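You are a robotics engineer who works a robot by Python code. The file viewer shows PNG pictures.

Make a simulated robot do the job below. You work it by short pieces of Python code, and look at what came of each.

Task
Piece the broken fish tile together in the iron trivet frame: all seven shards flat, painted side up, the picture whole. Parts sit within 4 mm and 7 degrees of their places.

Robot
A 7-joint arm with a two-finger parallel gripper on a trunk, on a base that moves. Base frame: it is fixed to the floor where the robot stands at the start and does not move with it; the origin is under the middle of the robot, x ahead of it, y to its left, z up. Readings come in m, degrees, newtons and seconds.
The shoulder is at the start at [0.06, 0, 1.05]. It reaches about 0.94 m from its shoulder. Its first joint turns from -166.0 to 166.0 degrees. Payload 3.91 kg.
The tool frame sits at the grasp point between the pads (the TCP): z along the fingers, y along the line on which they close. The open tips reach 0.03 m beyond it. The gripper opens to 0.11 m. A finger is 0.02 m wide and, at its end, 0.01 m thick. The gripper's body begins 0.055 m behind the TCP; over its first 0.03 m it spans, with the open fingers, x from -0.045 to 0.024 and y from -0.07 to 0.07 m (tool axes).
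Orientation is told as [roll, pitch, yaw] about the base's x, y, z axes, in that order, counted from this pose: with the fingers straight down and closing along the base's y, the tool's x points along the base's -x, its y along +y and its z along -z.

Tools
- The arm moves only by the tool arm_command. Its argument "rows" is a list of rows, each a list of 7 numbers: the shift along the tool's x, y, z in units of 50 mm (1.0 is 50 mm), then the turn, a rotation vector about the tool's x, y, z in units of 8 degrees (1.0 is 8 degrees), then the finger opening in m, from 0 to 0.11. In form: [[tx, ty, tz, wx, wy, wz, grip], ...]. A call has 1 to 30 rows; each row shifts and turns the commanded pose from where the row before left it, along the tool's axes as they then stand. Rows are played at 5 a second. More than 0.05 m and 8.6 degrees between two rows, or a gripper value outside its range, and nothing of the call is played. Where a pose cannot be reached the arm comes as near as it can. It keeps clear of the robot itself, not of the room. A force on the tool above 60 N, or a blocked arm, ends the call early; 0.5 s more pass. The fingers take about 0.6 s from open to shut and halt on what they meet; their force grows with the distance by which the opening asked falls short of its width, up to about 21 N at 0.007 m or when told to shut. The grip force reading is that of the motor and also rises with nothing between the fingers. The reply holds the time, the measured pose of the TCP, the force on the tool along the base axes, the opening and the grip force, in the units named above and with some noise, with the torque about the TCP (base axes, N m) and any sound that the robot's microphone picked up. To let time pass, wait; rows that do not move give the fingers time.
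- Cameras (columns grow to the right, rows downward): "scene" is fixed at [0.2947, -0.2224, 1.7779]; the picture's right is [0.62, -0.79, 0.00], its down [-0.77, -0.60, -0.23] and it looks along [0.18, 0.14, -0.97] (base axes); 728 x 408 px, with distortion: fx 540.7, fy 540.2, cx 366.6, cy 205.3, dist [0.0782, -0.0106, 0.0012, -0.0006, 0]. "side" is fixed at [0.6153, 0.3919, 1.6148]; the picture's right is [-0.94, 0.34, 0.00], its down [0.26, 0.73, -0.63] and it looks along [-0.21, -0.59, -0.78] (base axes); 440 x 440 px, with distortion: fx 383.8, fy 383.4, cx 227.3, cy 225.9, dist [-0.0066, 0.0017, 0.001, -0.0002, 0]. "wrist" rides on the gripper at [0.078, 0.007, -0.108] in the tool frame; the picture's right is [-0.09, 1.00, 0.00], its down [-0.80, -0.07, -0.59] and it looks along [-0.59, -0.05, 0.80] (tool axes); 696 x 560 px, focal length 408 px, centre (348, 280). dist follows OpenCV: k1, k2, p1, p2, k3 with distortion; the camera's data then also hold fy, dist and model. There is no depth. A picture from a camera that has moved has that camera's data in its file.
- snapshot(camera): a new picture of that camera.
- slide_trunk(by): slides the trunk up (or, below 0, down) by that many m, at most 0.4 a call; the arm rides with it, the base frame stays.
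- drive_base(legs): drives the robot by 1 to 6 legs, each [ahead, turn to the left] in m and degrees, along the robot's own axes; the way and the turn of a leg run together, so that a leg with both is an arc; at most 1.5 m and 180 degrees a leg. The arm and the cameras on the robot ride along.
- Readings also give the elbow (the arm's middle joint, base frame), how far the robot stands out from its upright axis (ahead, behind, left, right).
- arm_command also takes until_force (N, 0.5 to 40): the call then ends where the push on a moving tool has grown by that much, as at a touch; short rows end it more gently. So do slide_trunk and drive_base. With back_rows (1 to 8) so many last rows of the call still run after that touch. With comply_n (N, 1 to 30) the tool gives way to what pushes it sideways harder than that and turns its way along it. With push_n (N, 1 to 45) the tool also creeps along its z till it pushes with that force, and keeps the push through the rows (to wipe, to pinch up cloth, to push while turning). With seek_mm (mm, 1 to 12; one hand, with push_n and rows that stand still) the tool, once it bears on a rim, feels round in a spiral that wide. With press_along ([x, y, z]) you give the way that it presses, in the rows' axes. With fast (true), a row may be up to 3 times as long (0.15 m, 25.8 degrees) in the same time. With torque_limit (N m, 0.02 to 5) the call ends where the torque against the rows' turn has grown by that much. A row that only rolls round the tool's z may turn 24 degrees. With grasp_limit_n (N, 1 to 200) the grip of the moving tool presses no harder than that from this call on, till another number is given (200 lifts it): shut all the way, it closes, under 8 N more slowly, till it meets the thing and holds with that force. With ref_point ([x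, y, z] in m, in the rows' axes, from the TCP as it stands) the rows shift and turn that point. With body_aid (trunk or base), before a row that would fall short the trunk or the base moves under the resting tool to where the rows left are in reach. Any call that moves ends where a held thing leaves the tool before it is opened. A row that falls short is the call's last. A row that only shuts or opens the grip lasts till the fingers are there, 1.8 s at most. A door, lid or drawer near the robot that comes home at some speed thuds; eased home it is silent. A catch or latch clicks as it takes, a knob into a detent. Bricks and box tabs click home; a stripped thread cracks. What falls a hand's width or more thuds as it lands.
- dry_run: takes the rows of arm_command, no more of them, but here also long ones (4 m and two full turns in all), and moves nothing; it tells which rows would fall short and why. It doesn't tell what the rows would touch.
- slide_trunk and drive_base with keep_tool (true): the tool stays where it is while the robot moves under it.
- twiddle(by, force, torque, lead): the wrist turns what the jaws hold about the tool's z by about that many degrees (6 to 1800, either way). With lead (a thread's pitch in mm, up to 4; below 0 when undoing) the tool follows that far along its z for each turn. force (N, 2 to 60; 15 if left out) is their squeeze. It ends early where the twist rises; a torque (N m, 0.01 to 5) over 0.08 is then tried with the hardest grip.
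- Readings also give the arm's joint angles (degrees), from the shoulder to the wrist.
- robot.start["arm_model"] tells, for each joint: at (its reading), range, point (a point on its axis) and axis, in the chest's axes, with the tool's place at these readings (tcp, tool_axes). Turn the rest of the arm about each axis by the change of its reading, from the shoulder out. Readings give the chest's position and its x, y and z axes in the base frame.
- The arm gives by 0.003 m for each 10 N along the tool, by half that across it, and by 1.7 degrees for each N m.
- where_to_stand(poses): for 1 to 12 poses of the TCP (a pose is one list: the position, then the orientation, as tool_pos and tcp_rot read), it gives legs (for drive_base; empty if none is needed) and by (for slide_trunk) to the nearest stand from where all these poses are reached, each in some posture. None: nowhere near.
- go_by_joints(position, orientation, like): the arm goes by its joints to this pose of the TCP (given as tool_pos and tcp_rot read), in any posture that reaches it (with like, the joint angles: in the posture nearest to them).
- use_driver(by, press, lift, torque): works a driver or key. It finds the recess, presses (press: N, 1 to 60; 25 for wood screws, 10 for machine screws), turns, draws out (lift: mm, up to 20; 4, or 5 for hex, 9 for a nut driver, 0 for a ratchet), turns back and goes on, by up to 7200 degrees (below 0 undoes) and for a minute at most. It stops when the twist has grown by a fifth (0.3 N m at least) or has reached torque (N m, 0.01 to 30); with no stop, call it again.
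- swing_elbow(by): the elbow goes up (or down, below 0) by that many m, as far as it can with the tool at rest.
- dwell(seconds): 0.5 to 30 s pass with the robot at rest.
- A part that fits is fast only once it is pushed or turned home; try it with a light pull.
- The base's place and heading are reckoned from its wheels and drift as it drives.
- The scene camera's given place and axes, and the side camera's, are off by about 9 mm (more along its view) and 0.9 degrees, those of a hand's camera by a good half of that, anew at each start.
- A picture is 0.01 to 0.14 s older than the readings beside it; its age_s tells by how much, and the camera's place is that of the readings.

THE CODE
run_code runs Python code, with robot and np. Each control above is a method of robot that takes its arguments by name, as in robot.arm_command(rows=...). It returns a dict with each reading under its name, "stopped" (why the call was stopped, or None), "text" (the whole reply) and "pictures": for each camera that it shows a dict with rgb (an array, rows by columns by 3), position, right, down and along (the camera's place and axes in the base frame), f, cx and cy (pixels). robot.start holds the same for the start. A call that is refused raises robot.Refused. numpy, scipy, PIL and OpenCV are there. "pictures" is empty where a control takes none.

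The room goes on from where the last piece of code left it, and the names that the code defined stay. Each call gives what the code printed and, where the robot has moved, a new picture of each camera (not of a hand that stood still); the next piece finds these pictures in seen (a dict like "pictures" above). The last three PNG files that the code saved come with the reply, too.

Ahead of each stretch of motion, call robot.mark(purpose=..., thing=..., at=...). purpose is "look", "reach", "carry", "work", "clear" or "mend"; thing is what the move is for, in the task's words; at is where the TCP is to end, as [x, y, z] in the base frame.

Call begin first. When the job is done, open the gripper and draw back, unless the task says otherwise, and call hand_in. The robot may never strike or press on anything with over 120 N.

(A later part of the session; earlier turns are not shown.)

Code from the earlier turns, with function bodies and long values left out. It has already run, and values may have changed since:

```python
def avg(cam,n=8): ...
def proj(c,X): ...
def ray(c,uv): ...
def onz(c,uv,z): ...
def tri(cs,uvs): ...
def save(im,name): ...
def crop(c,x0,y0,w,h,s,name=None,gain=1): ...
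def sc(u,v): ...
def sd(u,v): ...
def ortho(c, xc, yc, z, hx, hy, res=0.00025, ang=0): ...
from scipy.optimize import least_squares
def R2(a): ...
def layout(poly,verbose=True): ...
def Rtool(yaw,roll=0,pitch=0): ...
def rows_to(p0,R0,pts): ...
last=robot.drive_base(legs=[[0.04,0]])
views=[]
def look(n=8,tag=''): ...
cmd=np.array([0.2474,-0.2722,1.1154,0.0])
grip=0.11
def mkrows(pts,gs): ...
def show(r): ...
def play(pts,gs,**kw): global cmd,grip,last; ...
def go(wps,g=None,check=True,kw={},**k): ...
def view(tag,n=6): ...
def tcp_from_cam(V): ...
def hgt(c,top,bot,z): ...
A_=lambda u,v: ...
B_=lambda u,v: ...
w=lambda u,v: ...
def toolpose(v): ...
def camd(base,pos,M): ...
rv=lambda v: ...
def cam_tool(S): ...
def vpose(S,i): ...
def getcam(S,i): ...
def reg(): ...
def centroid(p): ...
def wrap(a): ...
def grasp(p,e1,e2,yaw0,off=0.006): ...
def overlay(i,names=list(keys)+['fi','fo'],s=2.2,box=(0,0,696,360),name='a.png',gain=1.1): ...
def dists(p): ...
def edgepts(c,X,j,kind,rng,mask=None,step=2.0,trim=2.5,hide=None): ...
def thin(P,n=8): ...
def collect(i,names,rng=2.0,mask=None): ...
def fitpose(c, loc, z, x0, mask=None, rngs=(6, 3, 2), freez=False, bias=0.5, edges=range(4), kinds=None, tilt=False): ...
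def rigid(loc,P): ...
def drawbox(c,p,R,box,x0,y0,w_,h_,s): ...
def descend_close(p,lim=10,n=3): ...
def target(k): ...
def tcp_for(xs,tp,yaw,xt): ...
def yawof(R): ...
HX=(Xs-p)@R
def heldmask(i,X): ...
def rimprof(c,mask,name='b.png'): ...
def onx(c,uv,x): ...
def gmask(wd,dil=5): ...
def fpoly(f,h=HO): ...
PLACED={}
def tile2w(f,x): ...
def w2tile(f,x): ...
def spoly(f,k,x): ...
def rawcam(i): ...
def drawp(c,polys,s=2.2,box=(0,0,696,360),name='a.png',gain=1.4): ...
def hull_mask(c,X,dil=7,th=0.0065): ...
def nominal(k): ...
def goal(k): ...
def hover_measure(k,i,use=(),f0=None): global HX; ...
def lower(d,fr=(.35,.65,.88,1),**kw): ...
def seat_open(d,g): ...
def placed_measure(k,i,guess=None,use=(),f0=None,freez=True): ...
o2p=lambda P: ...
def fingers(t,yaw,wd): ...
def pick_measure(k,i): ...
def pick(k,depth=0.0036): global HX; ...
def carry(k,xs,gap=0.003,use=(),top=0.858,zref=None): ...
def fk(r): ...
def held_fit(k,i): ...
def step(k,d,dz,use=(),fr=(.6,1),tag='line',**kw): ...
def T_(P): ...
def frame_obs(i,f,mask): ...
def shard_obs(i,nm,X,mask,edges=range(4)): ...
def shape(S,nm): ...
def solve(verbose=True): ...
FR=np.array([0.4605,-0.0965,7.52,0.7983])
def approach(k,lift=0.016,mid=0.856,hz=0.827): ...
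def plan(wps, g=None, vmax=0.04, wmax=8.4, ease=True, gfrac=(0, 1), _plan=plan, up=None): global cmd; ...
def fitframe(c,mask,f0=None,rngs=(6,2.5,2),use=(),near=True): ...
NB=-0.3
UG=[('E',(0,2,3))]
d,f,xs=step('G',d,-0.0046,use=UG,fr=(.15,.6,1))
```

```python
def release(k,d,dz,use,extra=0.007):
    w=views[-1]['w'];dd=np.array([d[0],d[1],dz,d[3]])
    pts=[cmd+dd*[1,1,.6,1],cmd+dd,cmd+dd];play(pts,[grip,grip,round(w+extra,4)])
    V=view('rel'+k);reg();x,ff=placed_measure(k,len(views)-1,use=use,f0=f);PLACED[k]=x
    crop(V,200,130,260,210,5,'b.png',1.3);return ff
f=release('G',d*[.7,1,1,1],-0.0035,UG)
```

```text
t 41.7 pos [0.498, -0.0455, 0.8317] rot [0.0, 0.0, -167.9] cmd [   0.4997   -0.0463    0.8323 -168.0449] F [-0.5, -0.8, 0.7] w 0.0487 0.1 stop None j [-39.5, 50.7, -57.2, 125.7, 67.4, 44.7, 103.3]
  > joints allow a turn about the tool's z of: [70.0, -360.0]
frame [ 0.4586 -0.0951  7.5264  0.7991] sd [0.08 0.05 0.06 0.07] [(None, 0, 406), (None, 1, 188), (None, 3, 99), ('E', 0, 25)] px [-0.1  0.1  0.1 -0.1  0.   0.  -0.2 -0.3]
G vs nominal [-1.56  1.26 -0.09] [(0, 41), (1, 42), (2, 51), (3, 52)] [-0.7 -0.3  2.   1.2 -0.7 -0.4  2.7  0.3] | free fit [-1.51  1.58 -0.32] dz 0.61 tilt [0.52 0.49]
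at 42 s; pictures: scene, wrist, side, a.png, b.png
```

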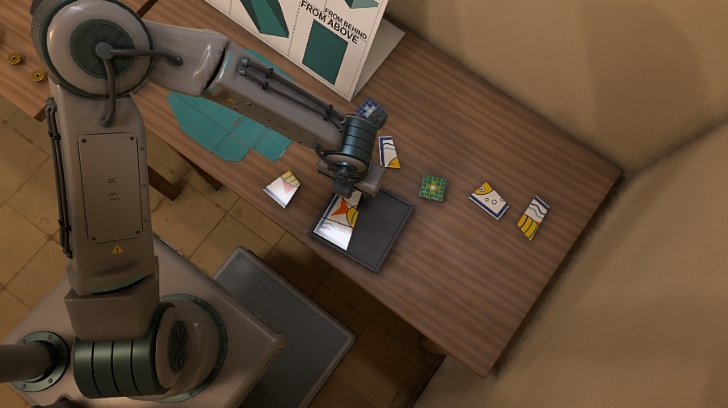

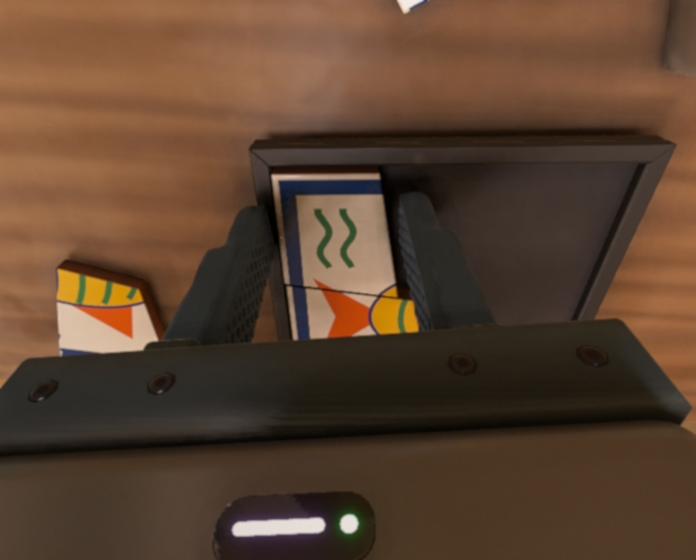

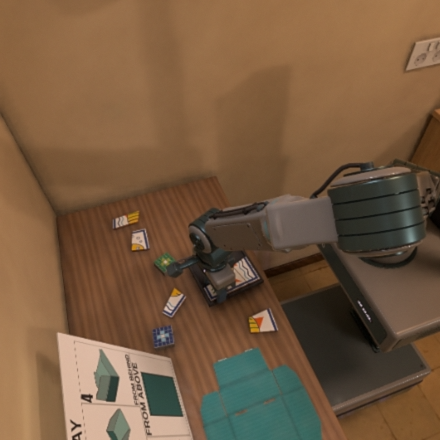

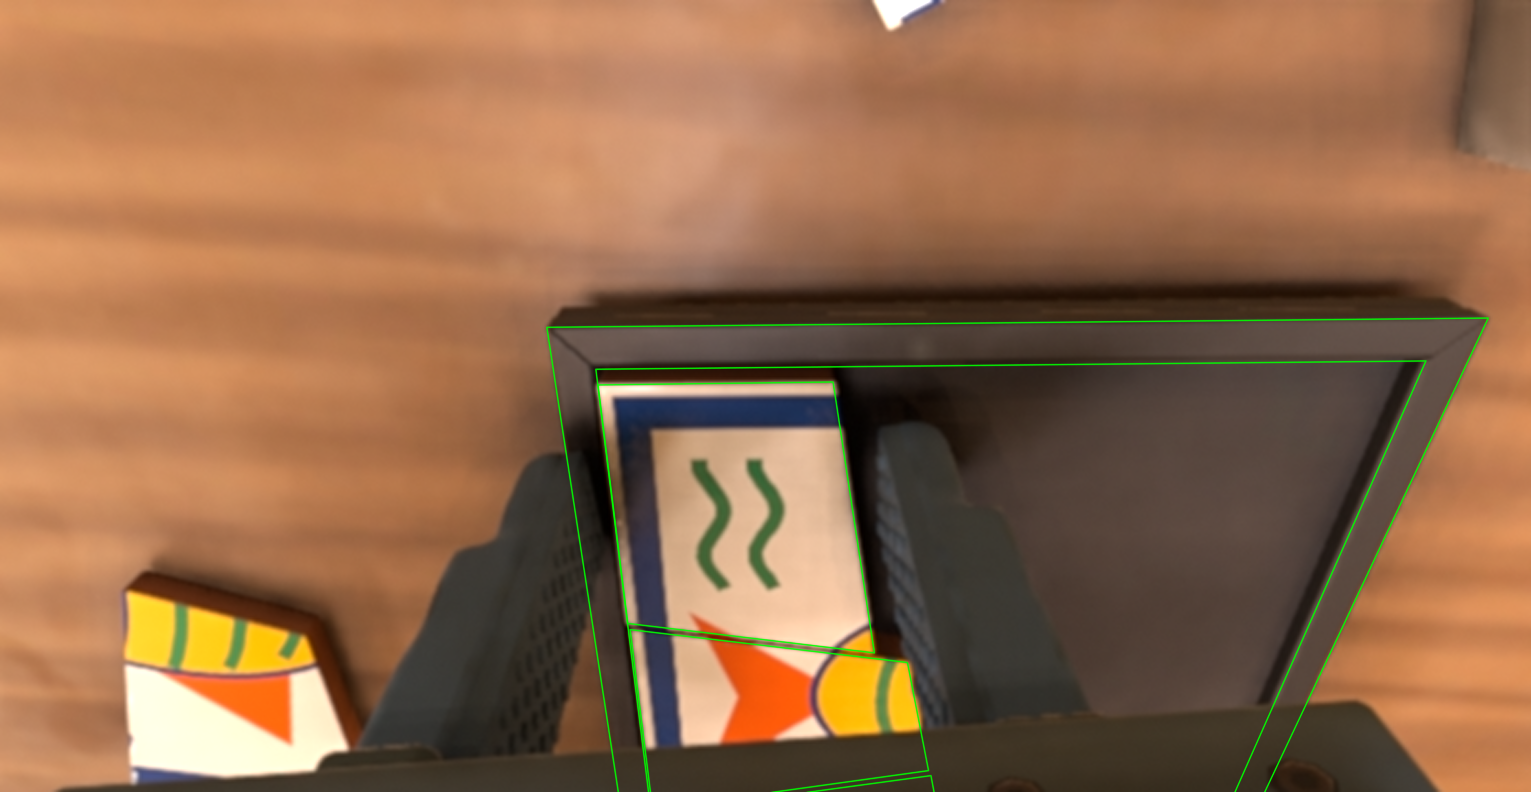

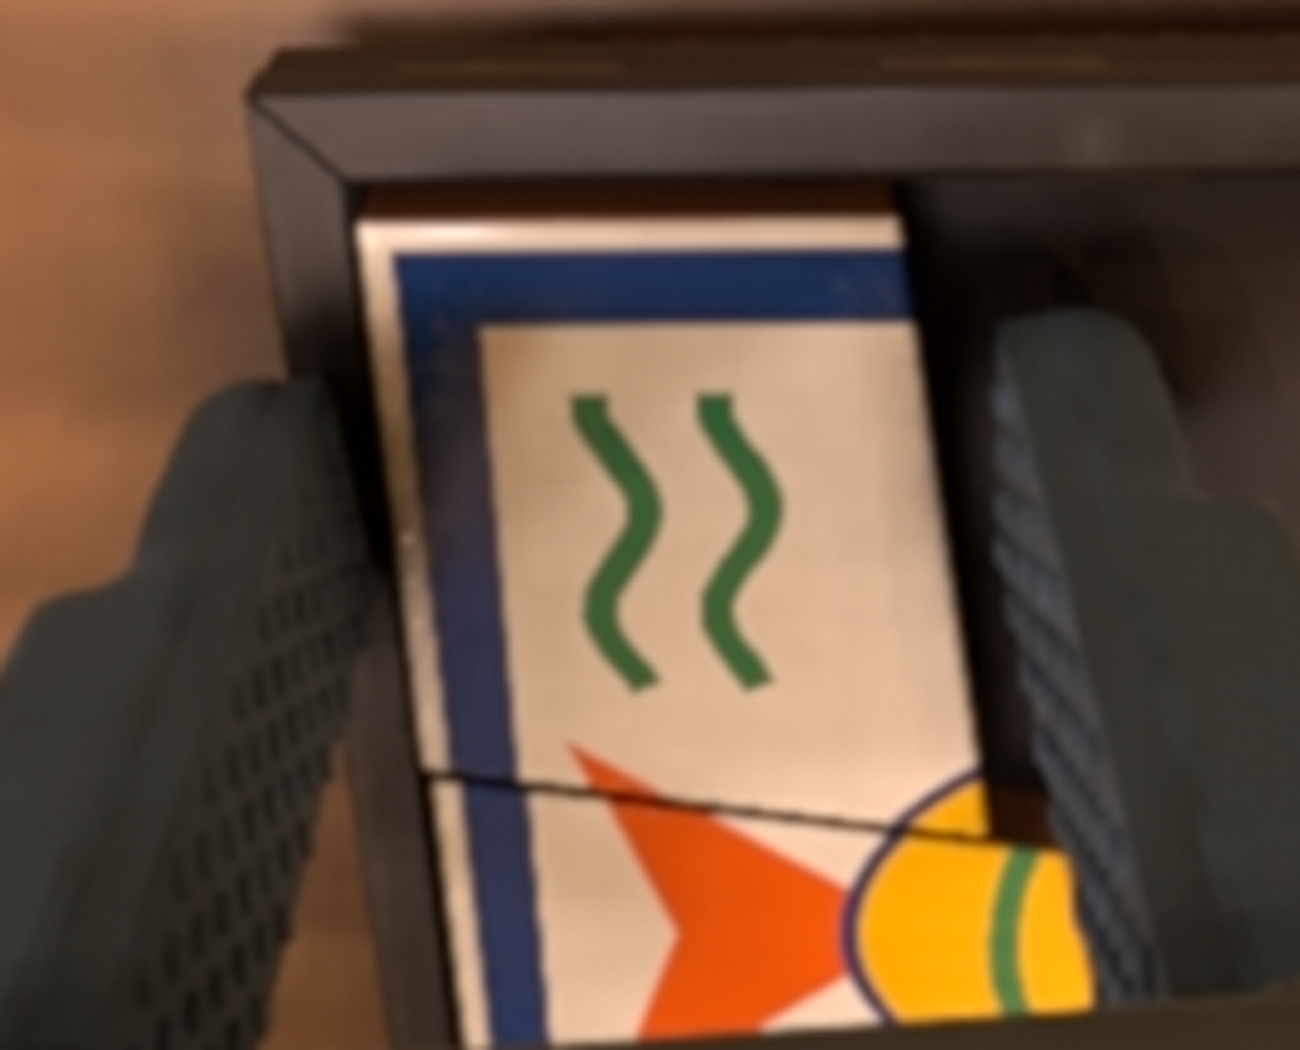

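```python
BIAS=np.array([0.0006,-0.0004,0.0003,0])
d,xs,Xs=approach('C',mid=0.852)
```

```text
[[0.0, 0.0, 0.016, 0.0], [0.0124, -0.0003, 0.0183, 4.0498], [0.0348, -0.0008, 0.0197, 11.413]]
t 43.7 pos [0.6073, -0.0487, 0.826] rot [-0.1, -0.2, -133.4] cmd [   0.6053   -0.0487    0.8273 -133.4378] F [0.5, -0.3, -1.2] w 0.0468 0.0 stop None j [-30.6, 56.1, -50.9, 104.0, 57.0, 50.2, 84.8]
  > joints allow a turn about the tool's z of: [90.0, -350.0]
shift from model [-1.31 -1.02 -0.03 -0.98] [(0, 32), (1, 55), (2, 32), (3, 65)] [-0.2 -1.2  2.3  0.3 -0.7 -0.9  1.2  1.6] delta (tips to top) [ -3.73  -0.98 -11.17   0.15]
at 44 s; pictures: scene, wrist, side, a.png
```

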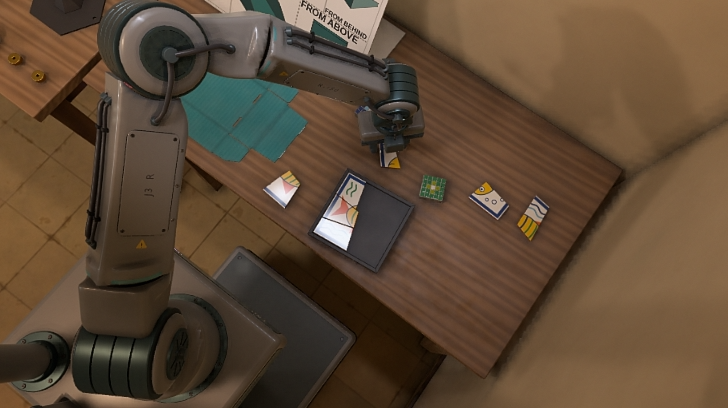

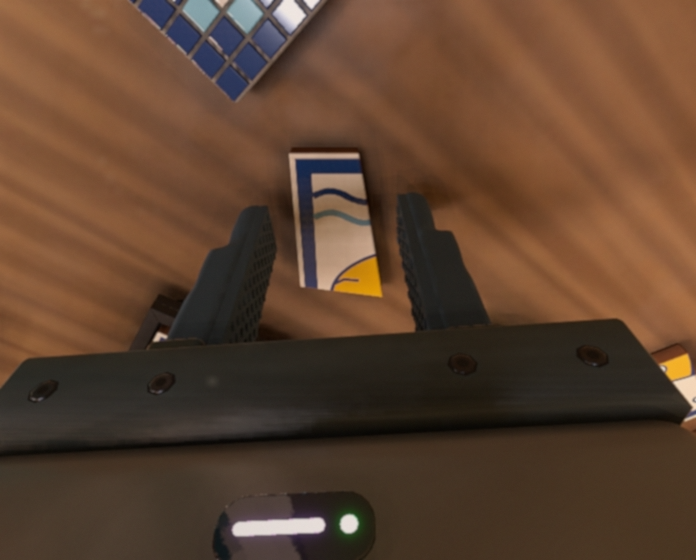

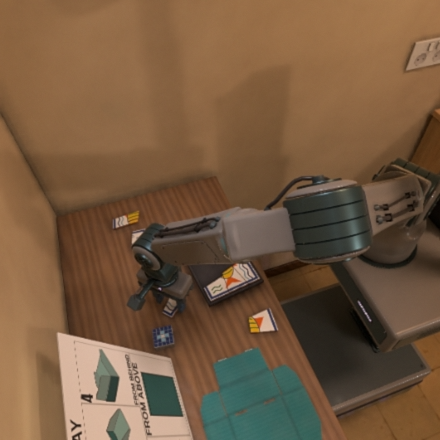

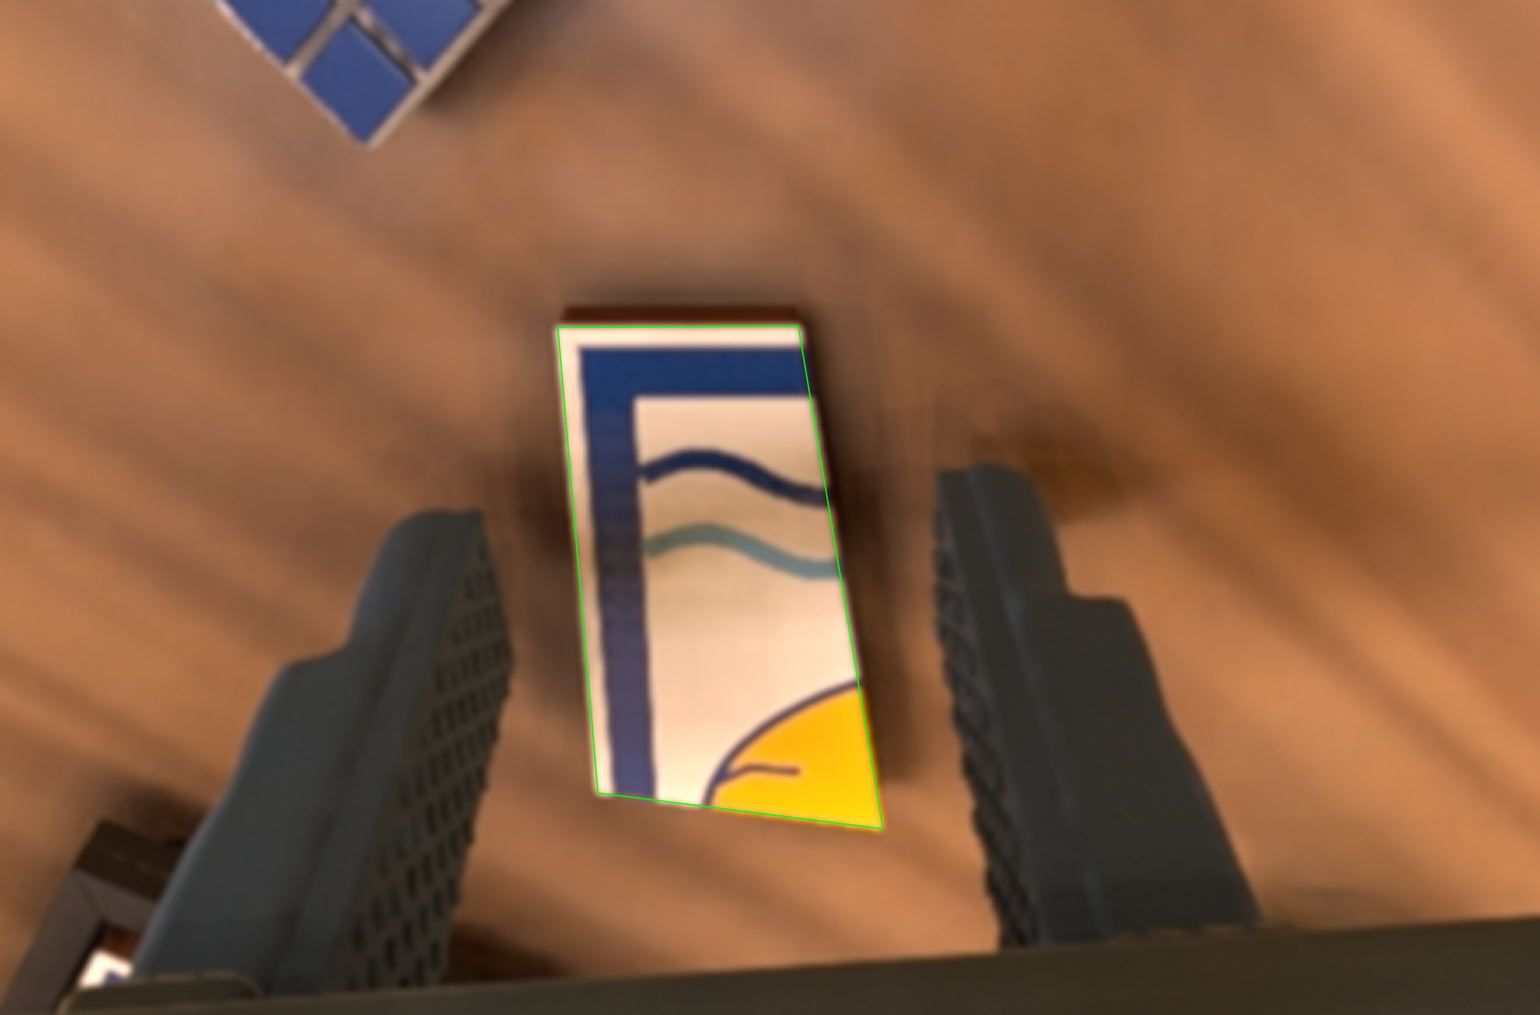

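```python
xs=pick('C',0.0019)
dep=30-HX[:,2].mean()*1000
assert 1.0<dep<3.2 and abs(last['gripper_width']-0.031)<0.003
UC=[('B',(2,)),('E',(2,))]
d,f,xs=carry('C',xs,gap=0.0025,zref=0.004,use=UC)
```

```text
shift from model [-1.31 -1.02 -0.03 -0.98] [(0, 32), (1, 55), (2, 32), (3, 65)] [-0.2 -1.2  2.3  0.3 -0.7 -0.9  1.2  1.6] delta (tips to top) [ -3.73  -0.98 -11.17   0.15]
t 46.0 pos [0.6029, -0.0488, 0.8131] rot [-0.1, -0.3, -132.9] cmd [   0.6015   -0.0496    0.8142 -133.2896] F [-0.1, -0.5, 0.8] w 0.0313 10.5 stop None j [-30.3, 57.4, -50.2, 104.8, 59.1, 48.9, 82.5]
  > joints allow a turn about the tool's z of: [100.0, -350.0]
depth 2.28 tilt [0.78 0.6 ] [(0, 36), (1, 17), (2, 32), (3, 40)] [-0.5 -1.7  1.9  2.2 -1.5 -1.   1.6  2.6]
t 50.4 pos [0.4294, -0.1545, 0.8355] rot [0.1, -0.1, 13.0] cmd [ 0.4291 -0.1523  0.8368 12.9531] F [-0.2, 0.7, 0.5] w 0.0313 9.9 stop None j [10.4, 30.6, -16.8, 132.7, 26.4, 19.7, -63.0]
  > joints allow a turn about the tool's z of: [280.0, -200.0]
held [  0.4363  -0.152  -82.7283   0.8085] [(0, 36), (1, 16), (2, 32), (3, 43)] [-1.  -2.1  3.   2.8 -1.1 -2.5  2.   4.1] tilt [-1.59  0.3 ] slip mm [-0.01  0.08 -0.09] depth 2.37
frame [ 0.4611 -0.0971  7.5363  0.7987] sd [0.08 0.07 0.06 0.07] [(None, 1, 96), (None, 2, 333), (None, 3, 198), ('B', 2, 31), ('E', 2, 26)] px [-0.1  0.  -0.3  0.3  0.1 -0.1 -0.4 -0.3  0.5  0.3]
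now vs nominal [ 2.57 -1.04 -0.26] delta to seat (mm,deg) [-0.41  1.14 -5.76  0.26] tips above rim 7.38
at 50 s; pictures: scene, wrist, side, a.png
```

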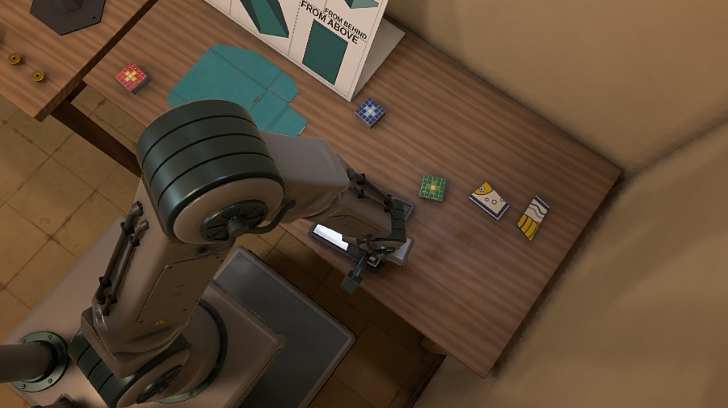

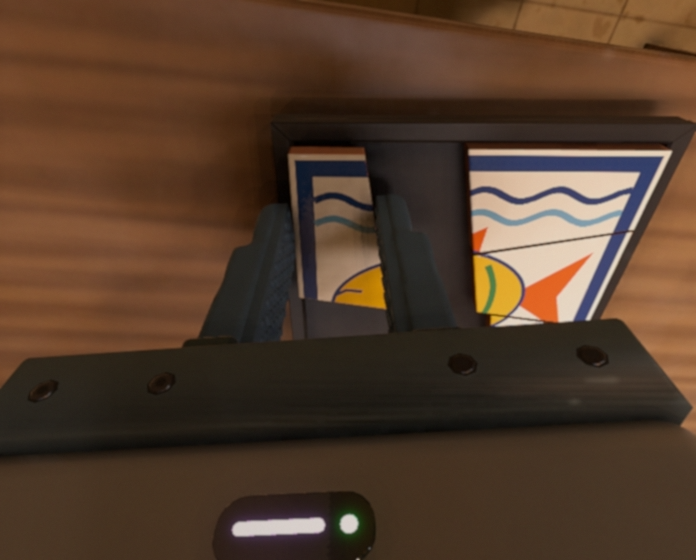

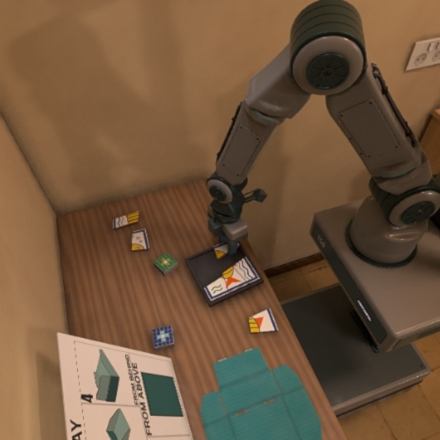

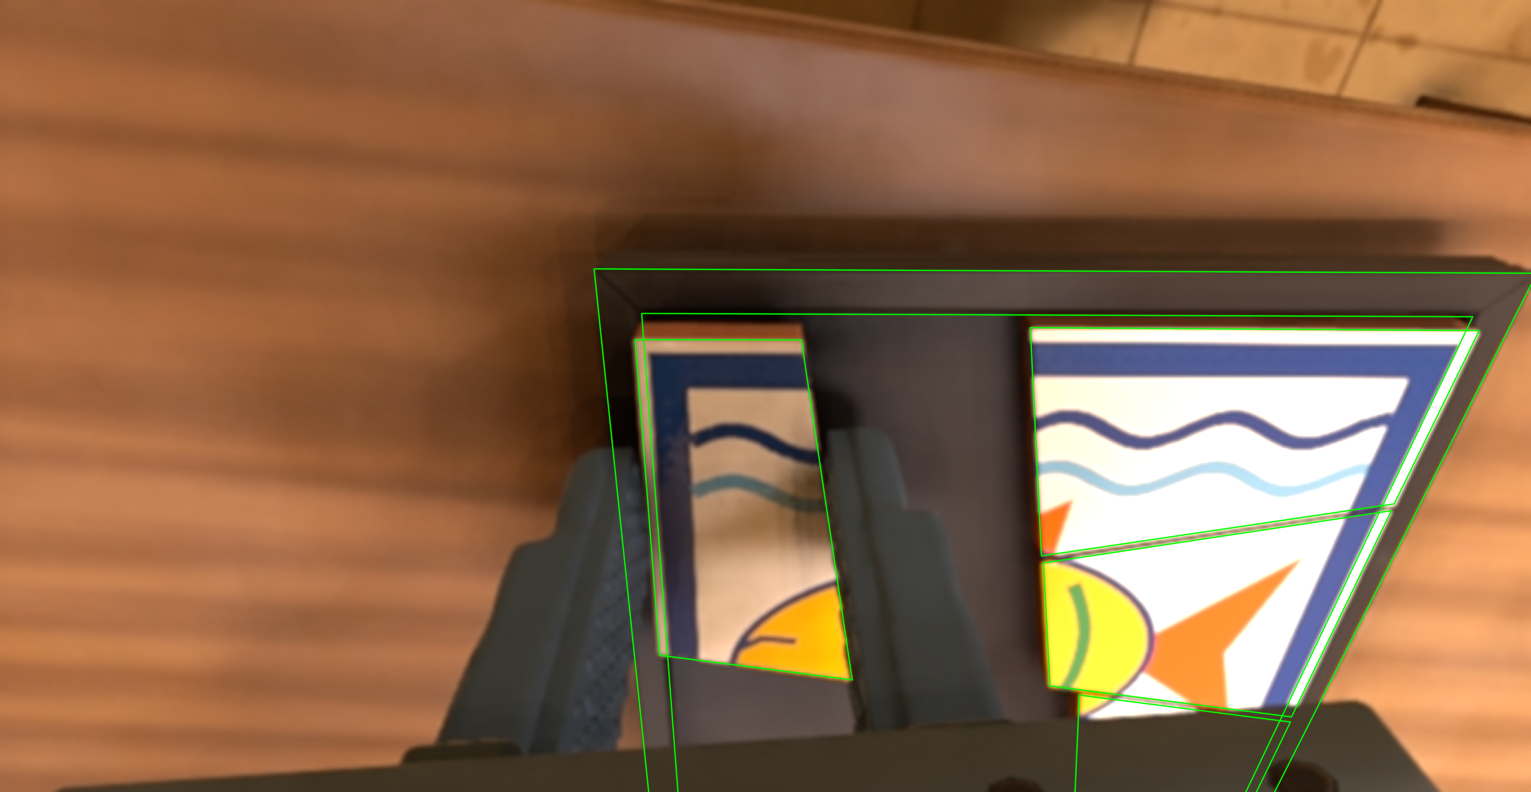

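```python
d,f,xs=step('C',d,-0.0035,use=UC,fr=(.12,.6,1),until_force=4)
```

```text
t 51.5 pos [0.4299, -0.1508, 0.8326] rot [0.1, -0.1, 13.4] cmd [ 0.4287 -0.1511  0.8333 13.2177] F [0.7, 0.4, -0.2] w 0.0313 9.7 stop None j [10.4, 30.9, -16.4, 132.8, 26.5, 19.2, -63.2]
  > joints allow a turn about the tool's z of: [280.0, -200.0]
held [  0.4368  -0.149  -82.359    0.8056] [(0, 36), (1, 18), (2, 32), (3, 38)] [-1.2 -2.   2.9  3.  -1.3 -2.3  2.4  3.7] tilt [-1.54  0.19] slip mm [-0.02  0.02 -0.07] depth 2.35
frame [ 0.4617 -0.0967  7.5351  0.7985] sd [0.08 0.09 0.08 0.08] [(None, 1, 47), (None, 2, 304), (None, 3, 202), ('B', 2, 31), ('E', 2, 26)] px [-0.  -0.  -0.2  0.3  0.   0.  -0.1 -0.2  0.6  0.3]
now vs nominal [ 0.05 -0.82  0.11] delta to seat (mm,deg) [-0.31 -1.34 -3.14 -0.11] tips above rim 4.78
at 52 s; pictures: scene, wrist, side, a.png
```

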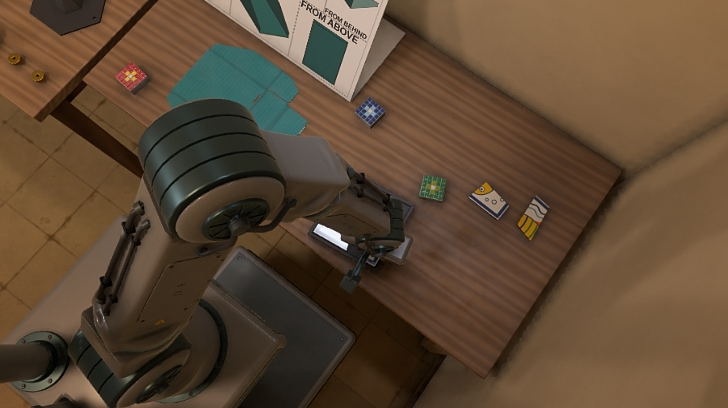

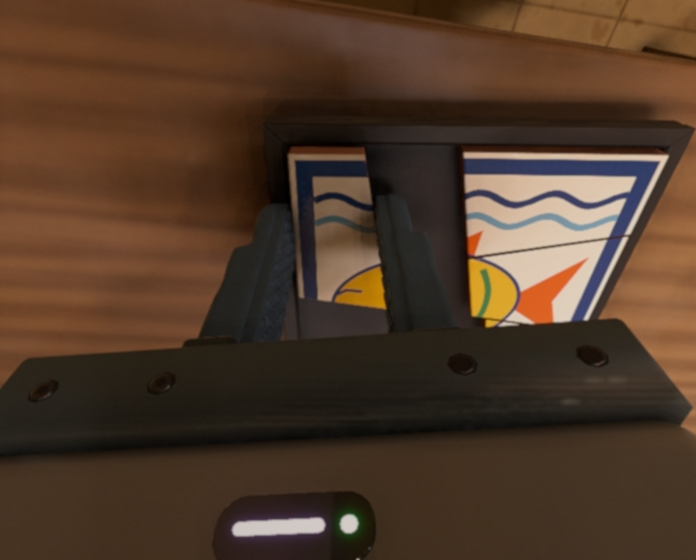

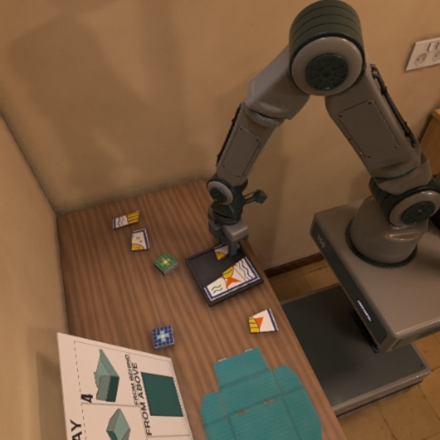

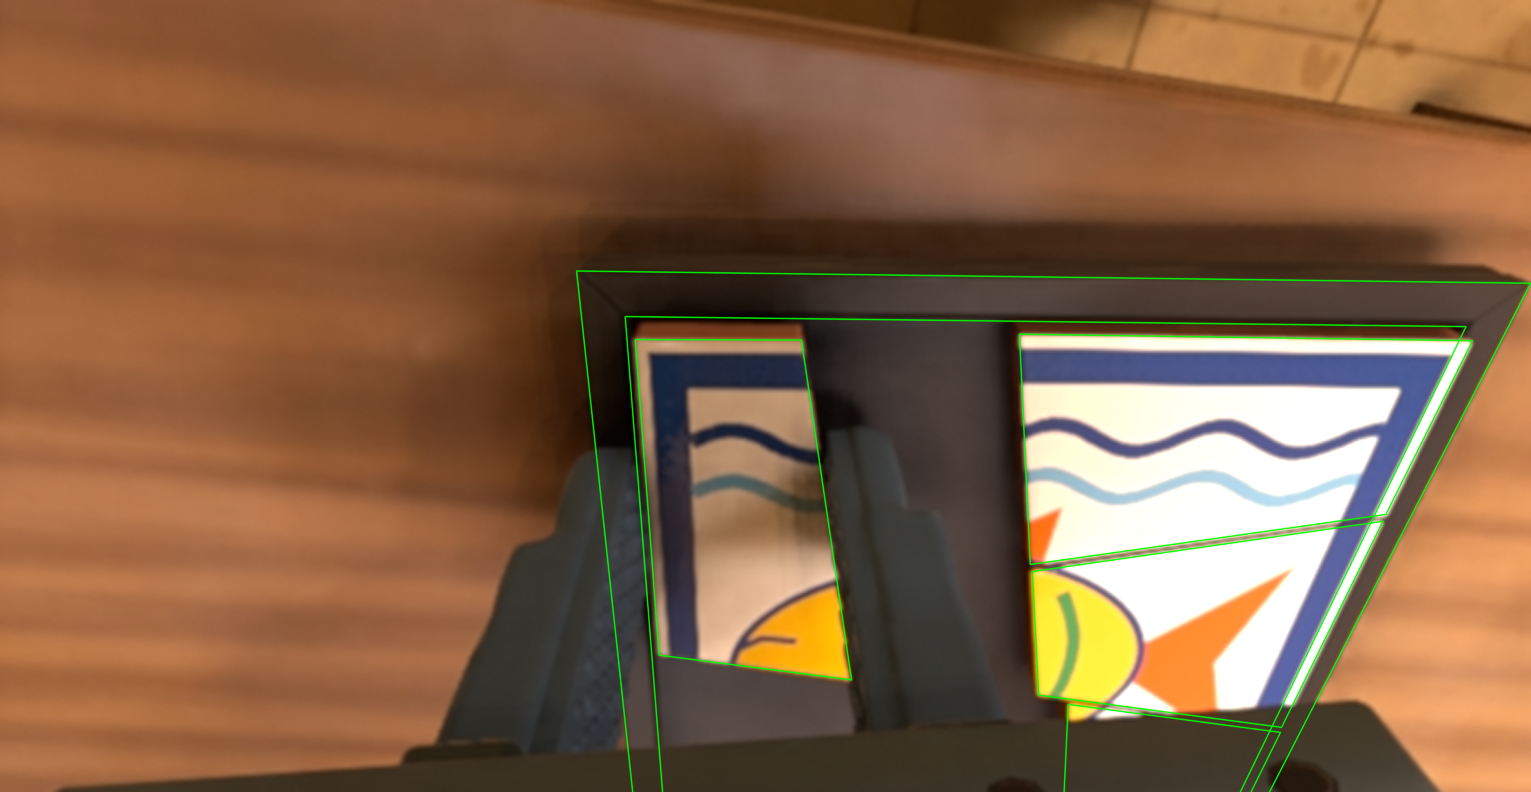

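```python
f=release('C',np.array([-0.00035,-0.00135,0,-0.1]),-0.0010,UC)
```

```text
t 52.7 pos [0.4297, -0.153, 0.8307] rot [0.1, -0.1, 13.4] cmd [ 0.4283 -0.1525  0.8323 13.1177] F [0.0, -0.1, -0.7] w 0.0408 0.2 stop None j [10.9, 31.2, -16.1, 132.7, 26.6, 19.0, -63.5]
  > joints allow a turn about the tool's z of: [280.0, -200.0]
frame [ 0.4614 -0.0972  7.5547  0.798 ] sd [0.08 0.05 0.06 0.07] [(None, 1, 76), (None, 2, 217), (None, 3, 185), ('B', 2, 30), ('E', 2, 22)] px [ 0.   0.  -0.3  0.3  0.  -0.1 -0.5 -0.6  0.2  0.4]
C vs nominal [ 1.59 -1.7   0.3 ] [(0, 35), (1, 53), (2, 34), (3, 70)] [-0.6 -3.   3.   0.6 -2.  -2.9  2.4  1.9] | free fit [ 1.58 -2.32  0.05] dz 1.2 tilt [-1.53  0.16]
at 53 s; pictures: scene, wrist, side, a.png, b.png
```

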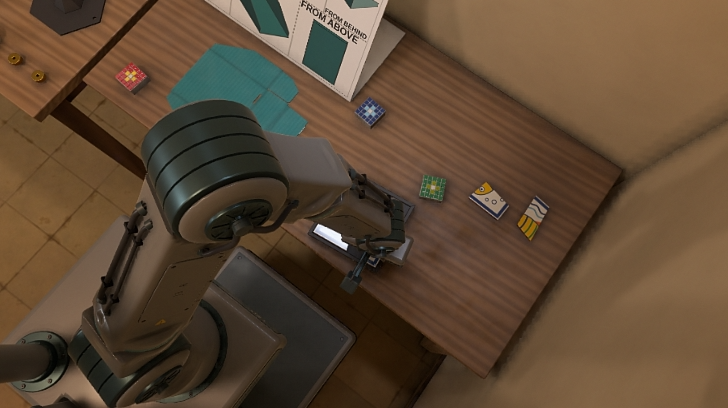

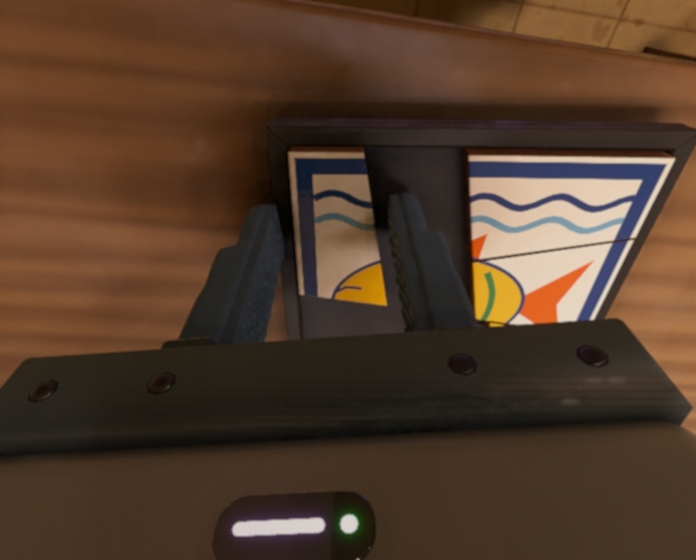

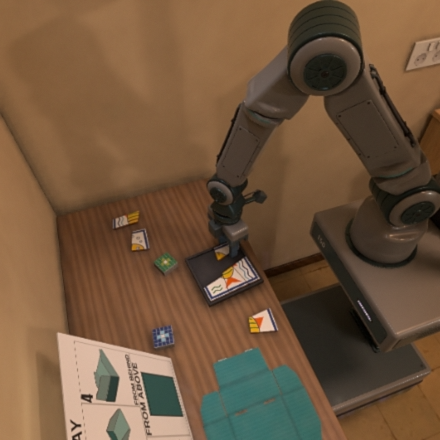

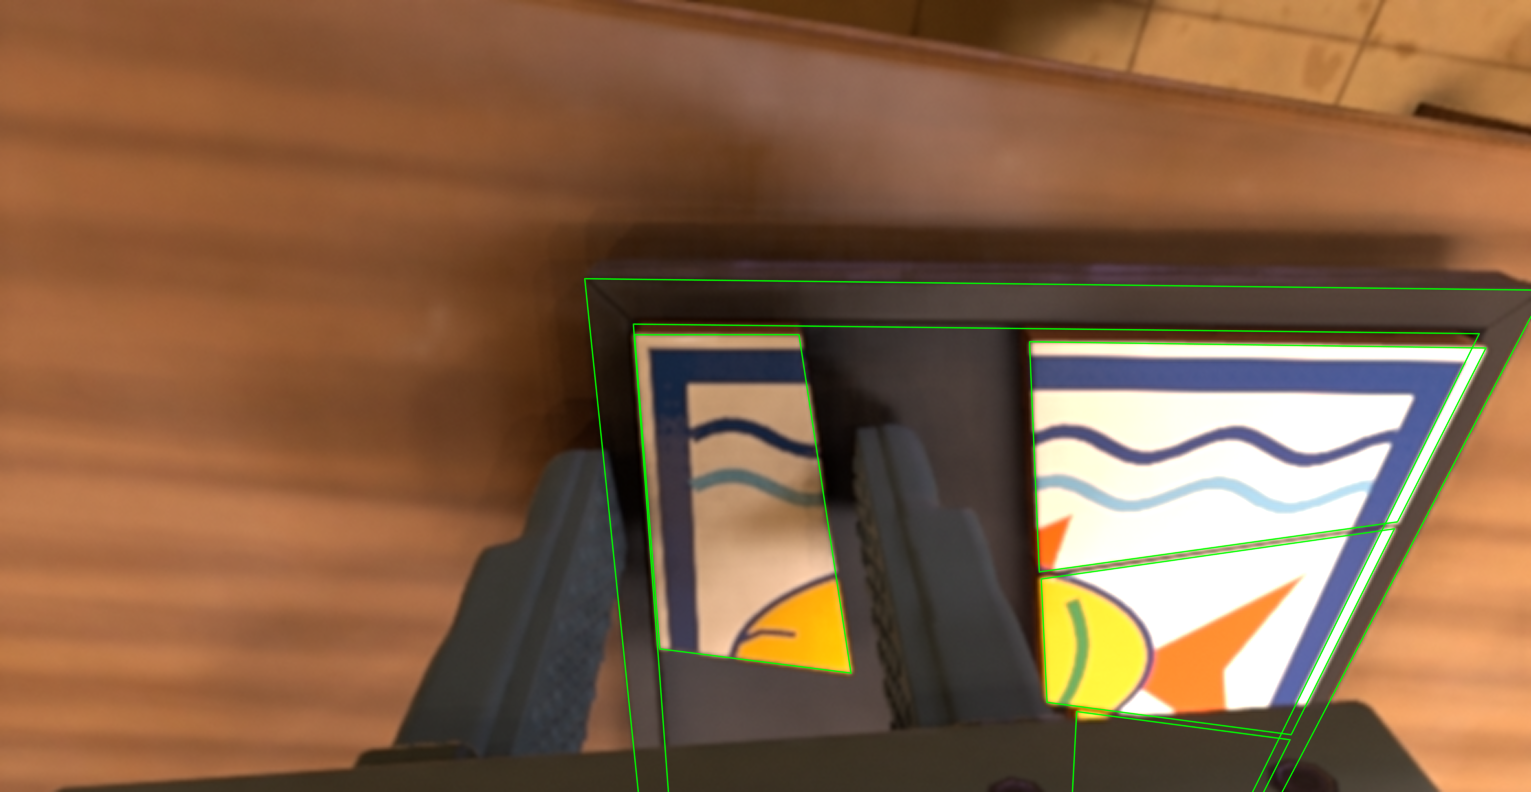

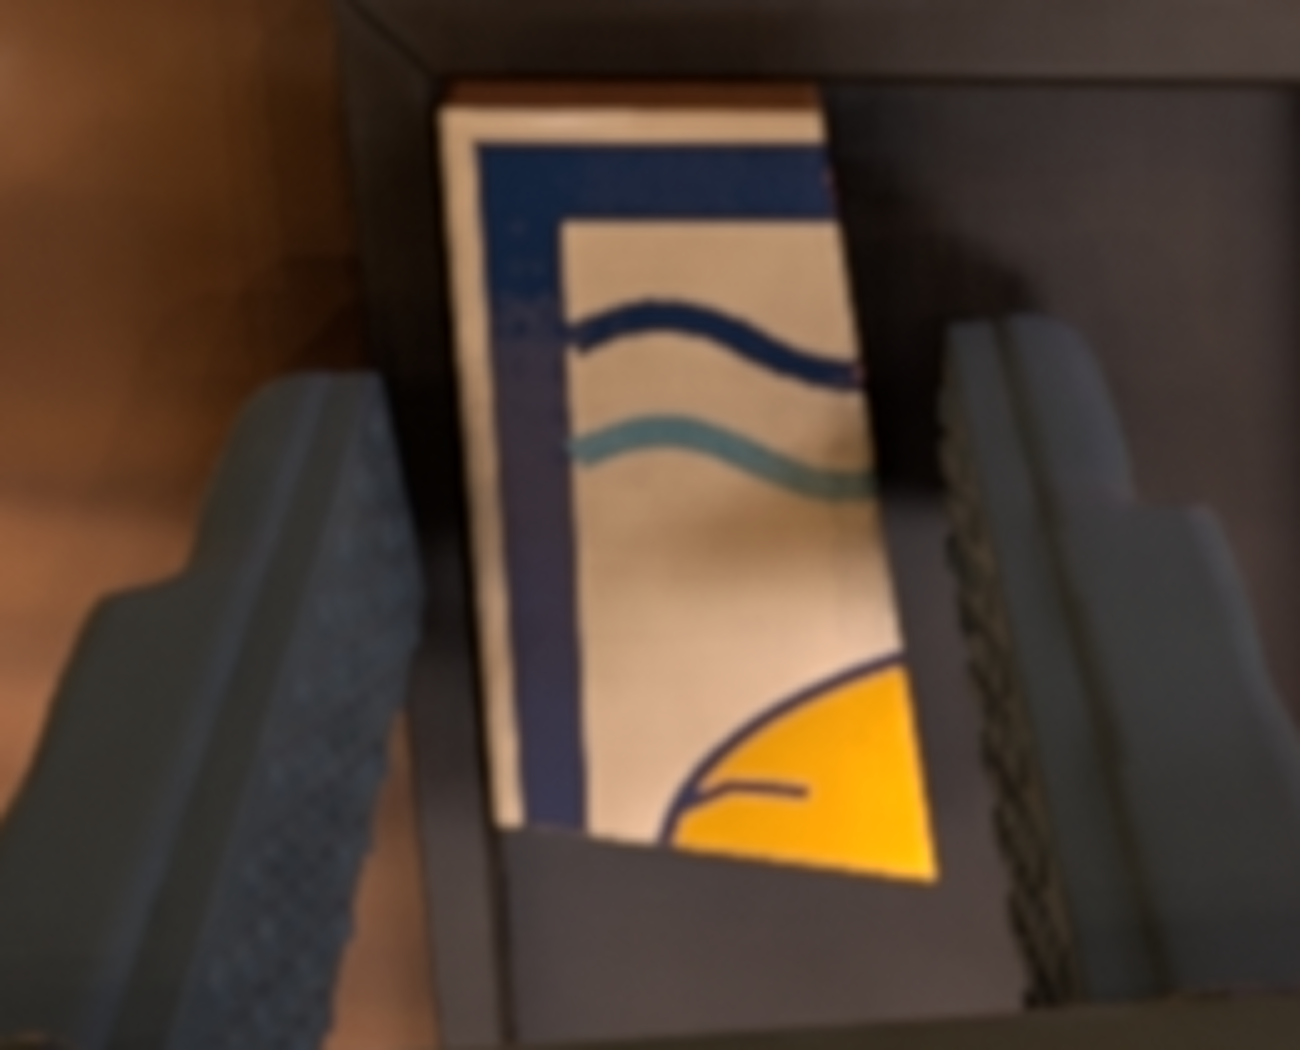

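```python
BIAS=np.array([-0.0002,0.0,0.0005,0])
d,xs,Xs=approach('D')
print([(i,v['tag']) for i,v in enumerate(views)])
```

```text
[[0.0, 0.0, 0.016, 0.0], [0.0084, -0.0049, 0.0176, -4.4413], [0.0238, -0.0138, 0.0203, -12.5163]]
t 56.4 pos [0.6408, -0.2741, 0.826] rot [-0.1, 0.1, -97.4] cmd [  0.6388  -0.2748   0.8275 -97.5102] F [-0.2, -1.1, -0.9] w 0.0569 0.1 stop None j [1.2, 62.7, -44.7, 80.2, 48.2, 57.1, 40.4]
  > joints allow a turn about the tool's z of: [140.0, -280.0]
shift from model [-1.22  0.14  0.06 -0.22] [(0, 52), (1, 38), (2, 79), (3, 49)] [-1.3  0.8  1.2 -0.7  0.7 -1.1 -0.4  0.7] delta (tips to top) [-2.87 -0.64 -9.99 -0.02]
[(0, 'start'), (1, 'way1'), (2, 'overE'), (3, 'overE2'), (4, 'overE3'), (5, 'gripE'), (6, 'hoverE'), (7, 'seatE'), (8, 'relE'), (9, 'overB'), (10, 'gripB'), (11, 'hoverB'), (12, 'lineB'), (13, 'seatB'), (14, 'seatB'), (15, 'relB'), (16, 'overG'), (17, 'gripG'), (18, 'hoverG'), (19, 'lineG'), (20, 'relG'), (21, 'overC'), (22, 'gripC'), (23, 'hoverC'), (24, 'lineC'), (25, 'relC'), (26, 'overD')]
at 56 s; pictures: scene, wrist, side, a.png
```

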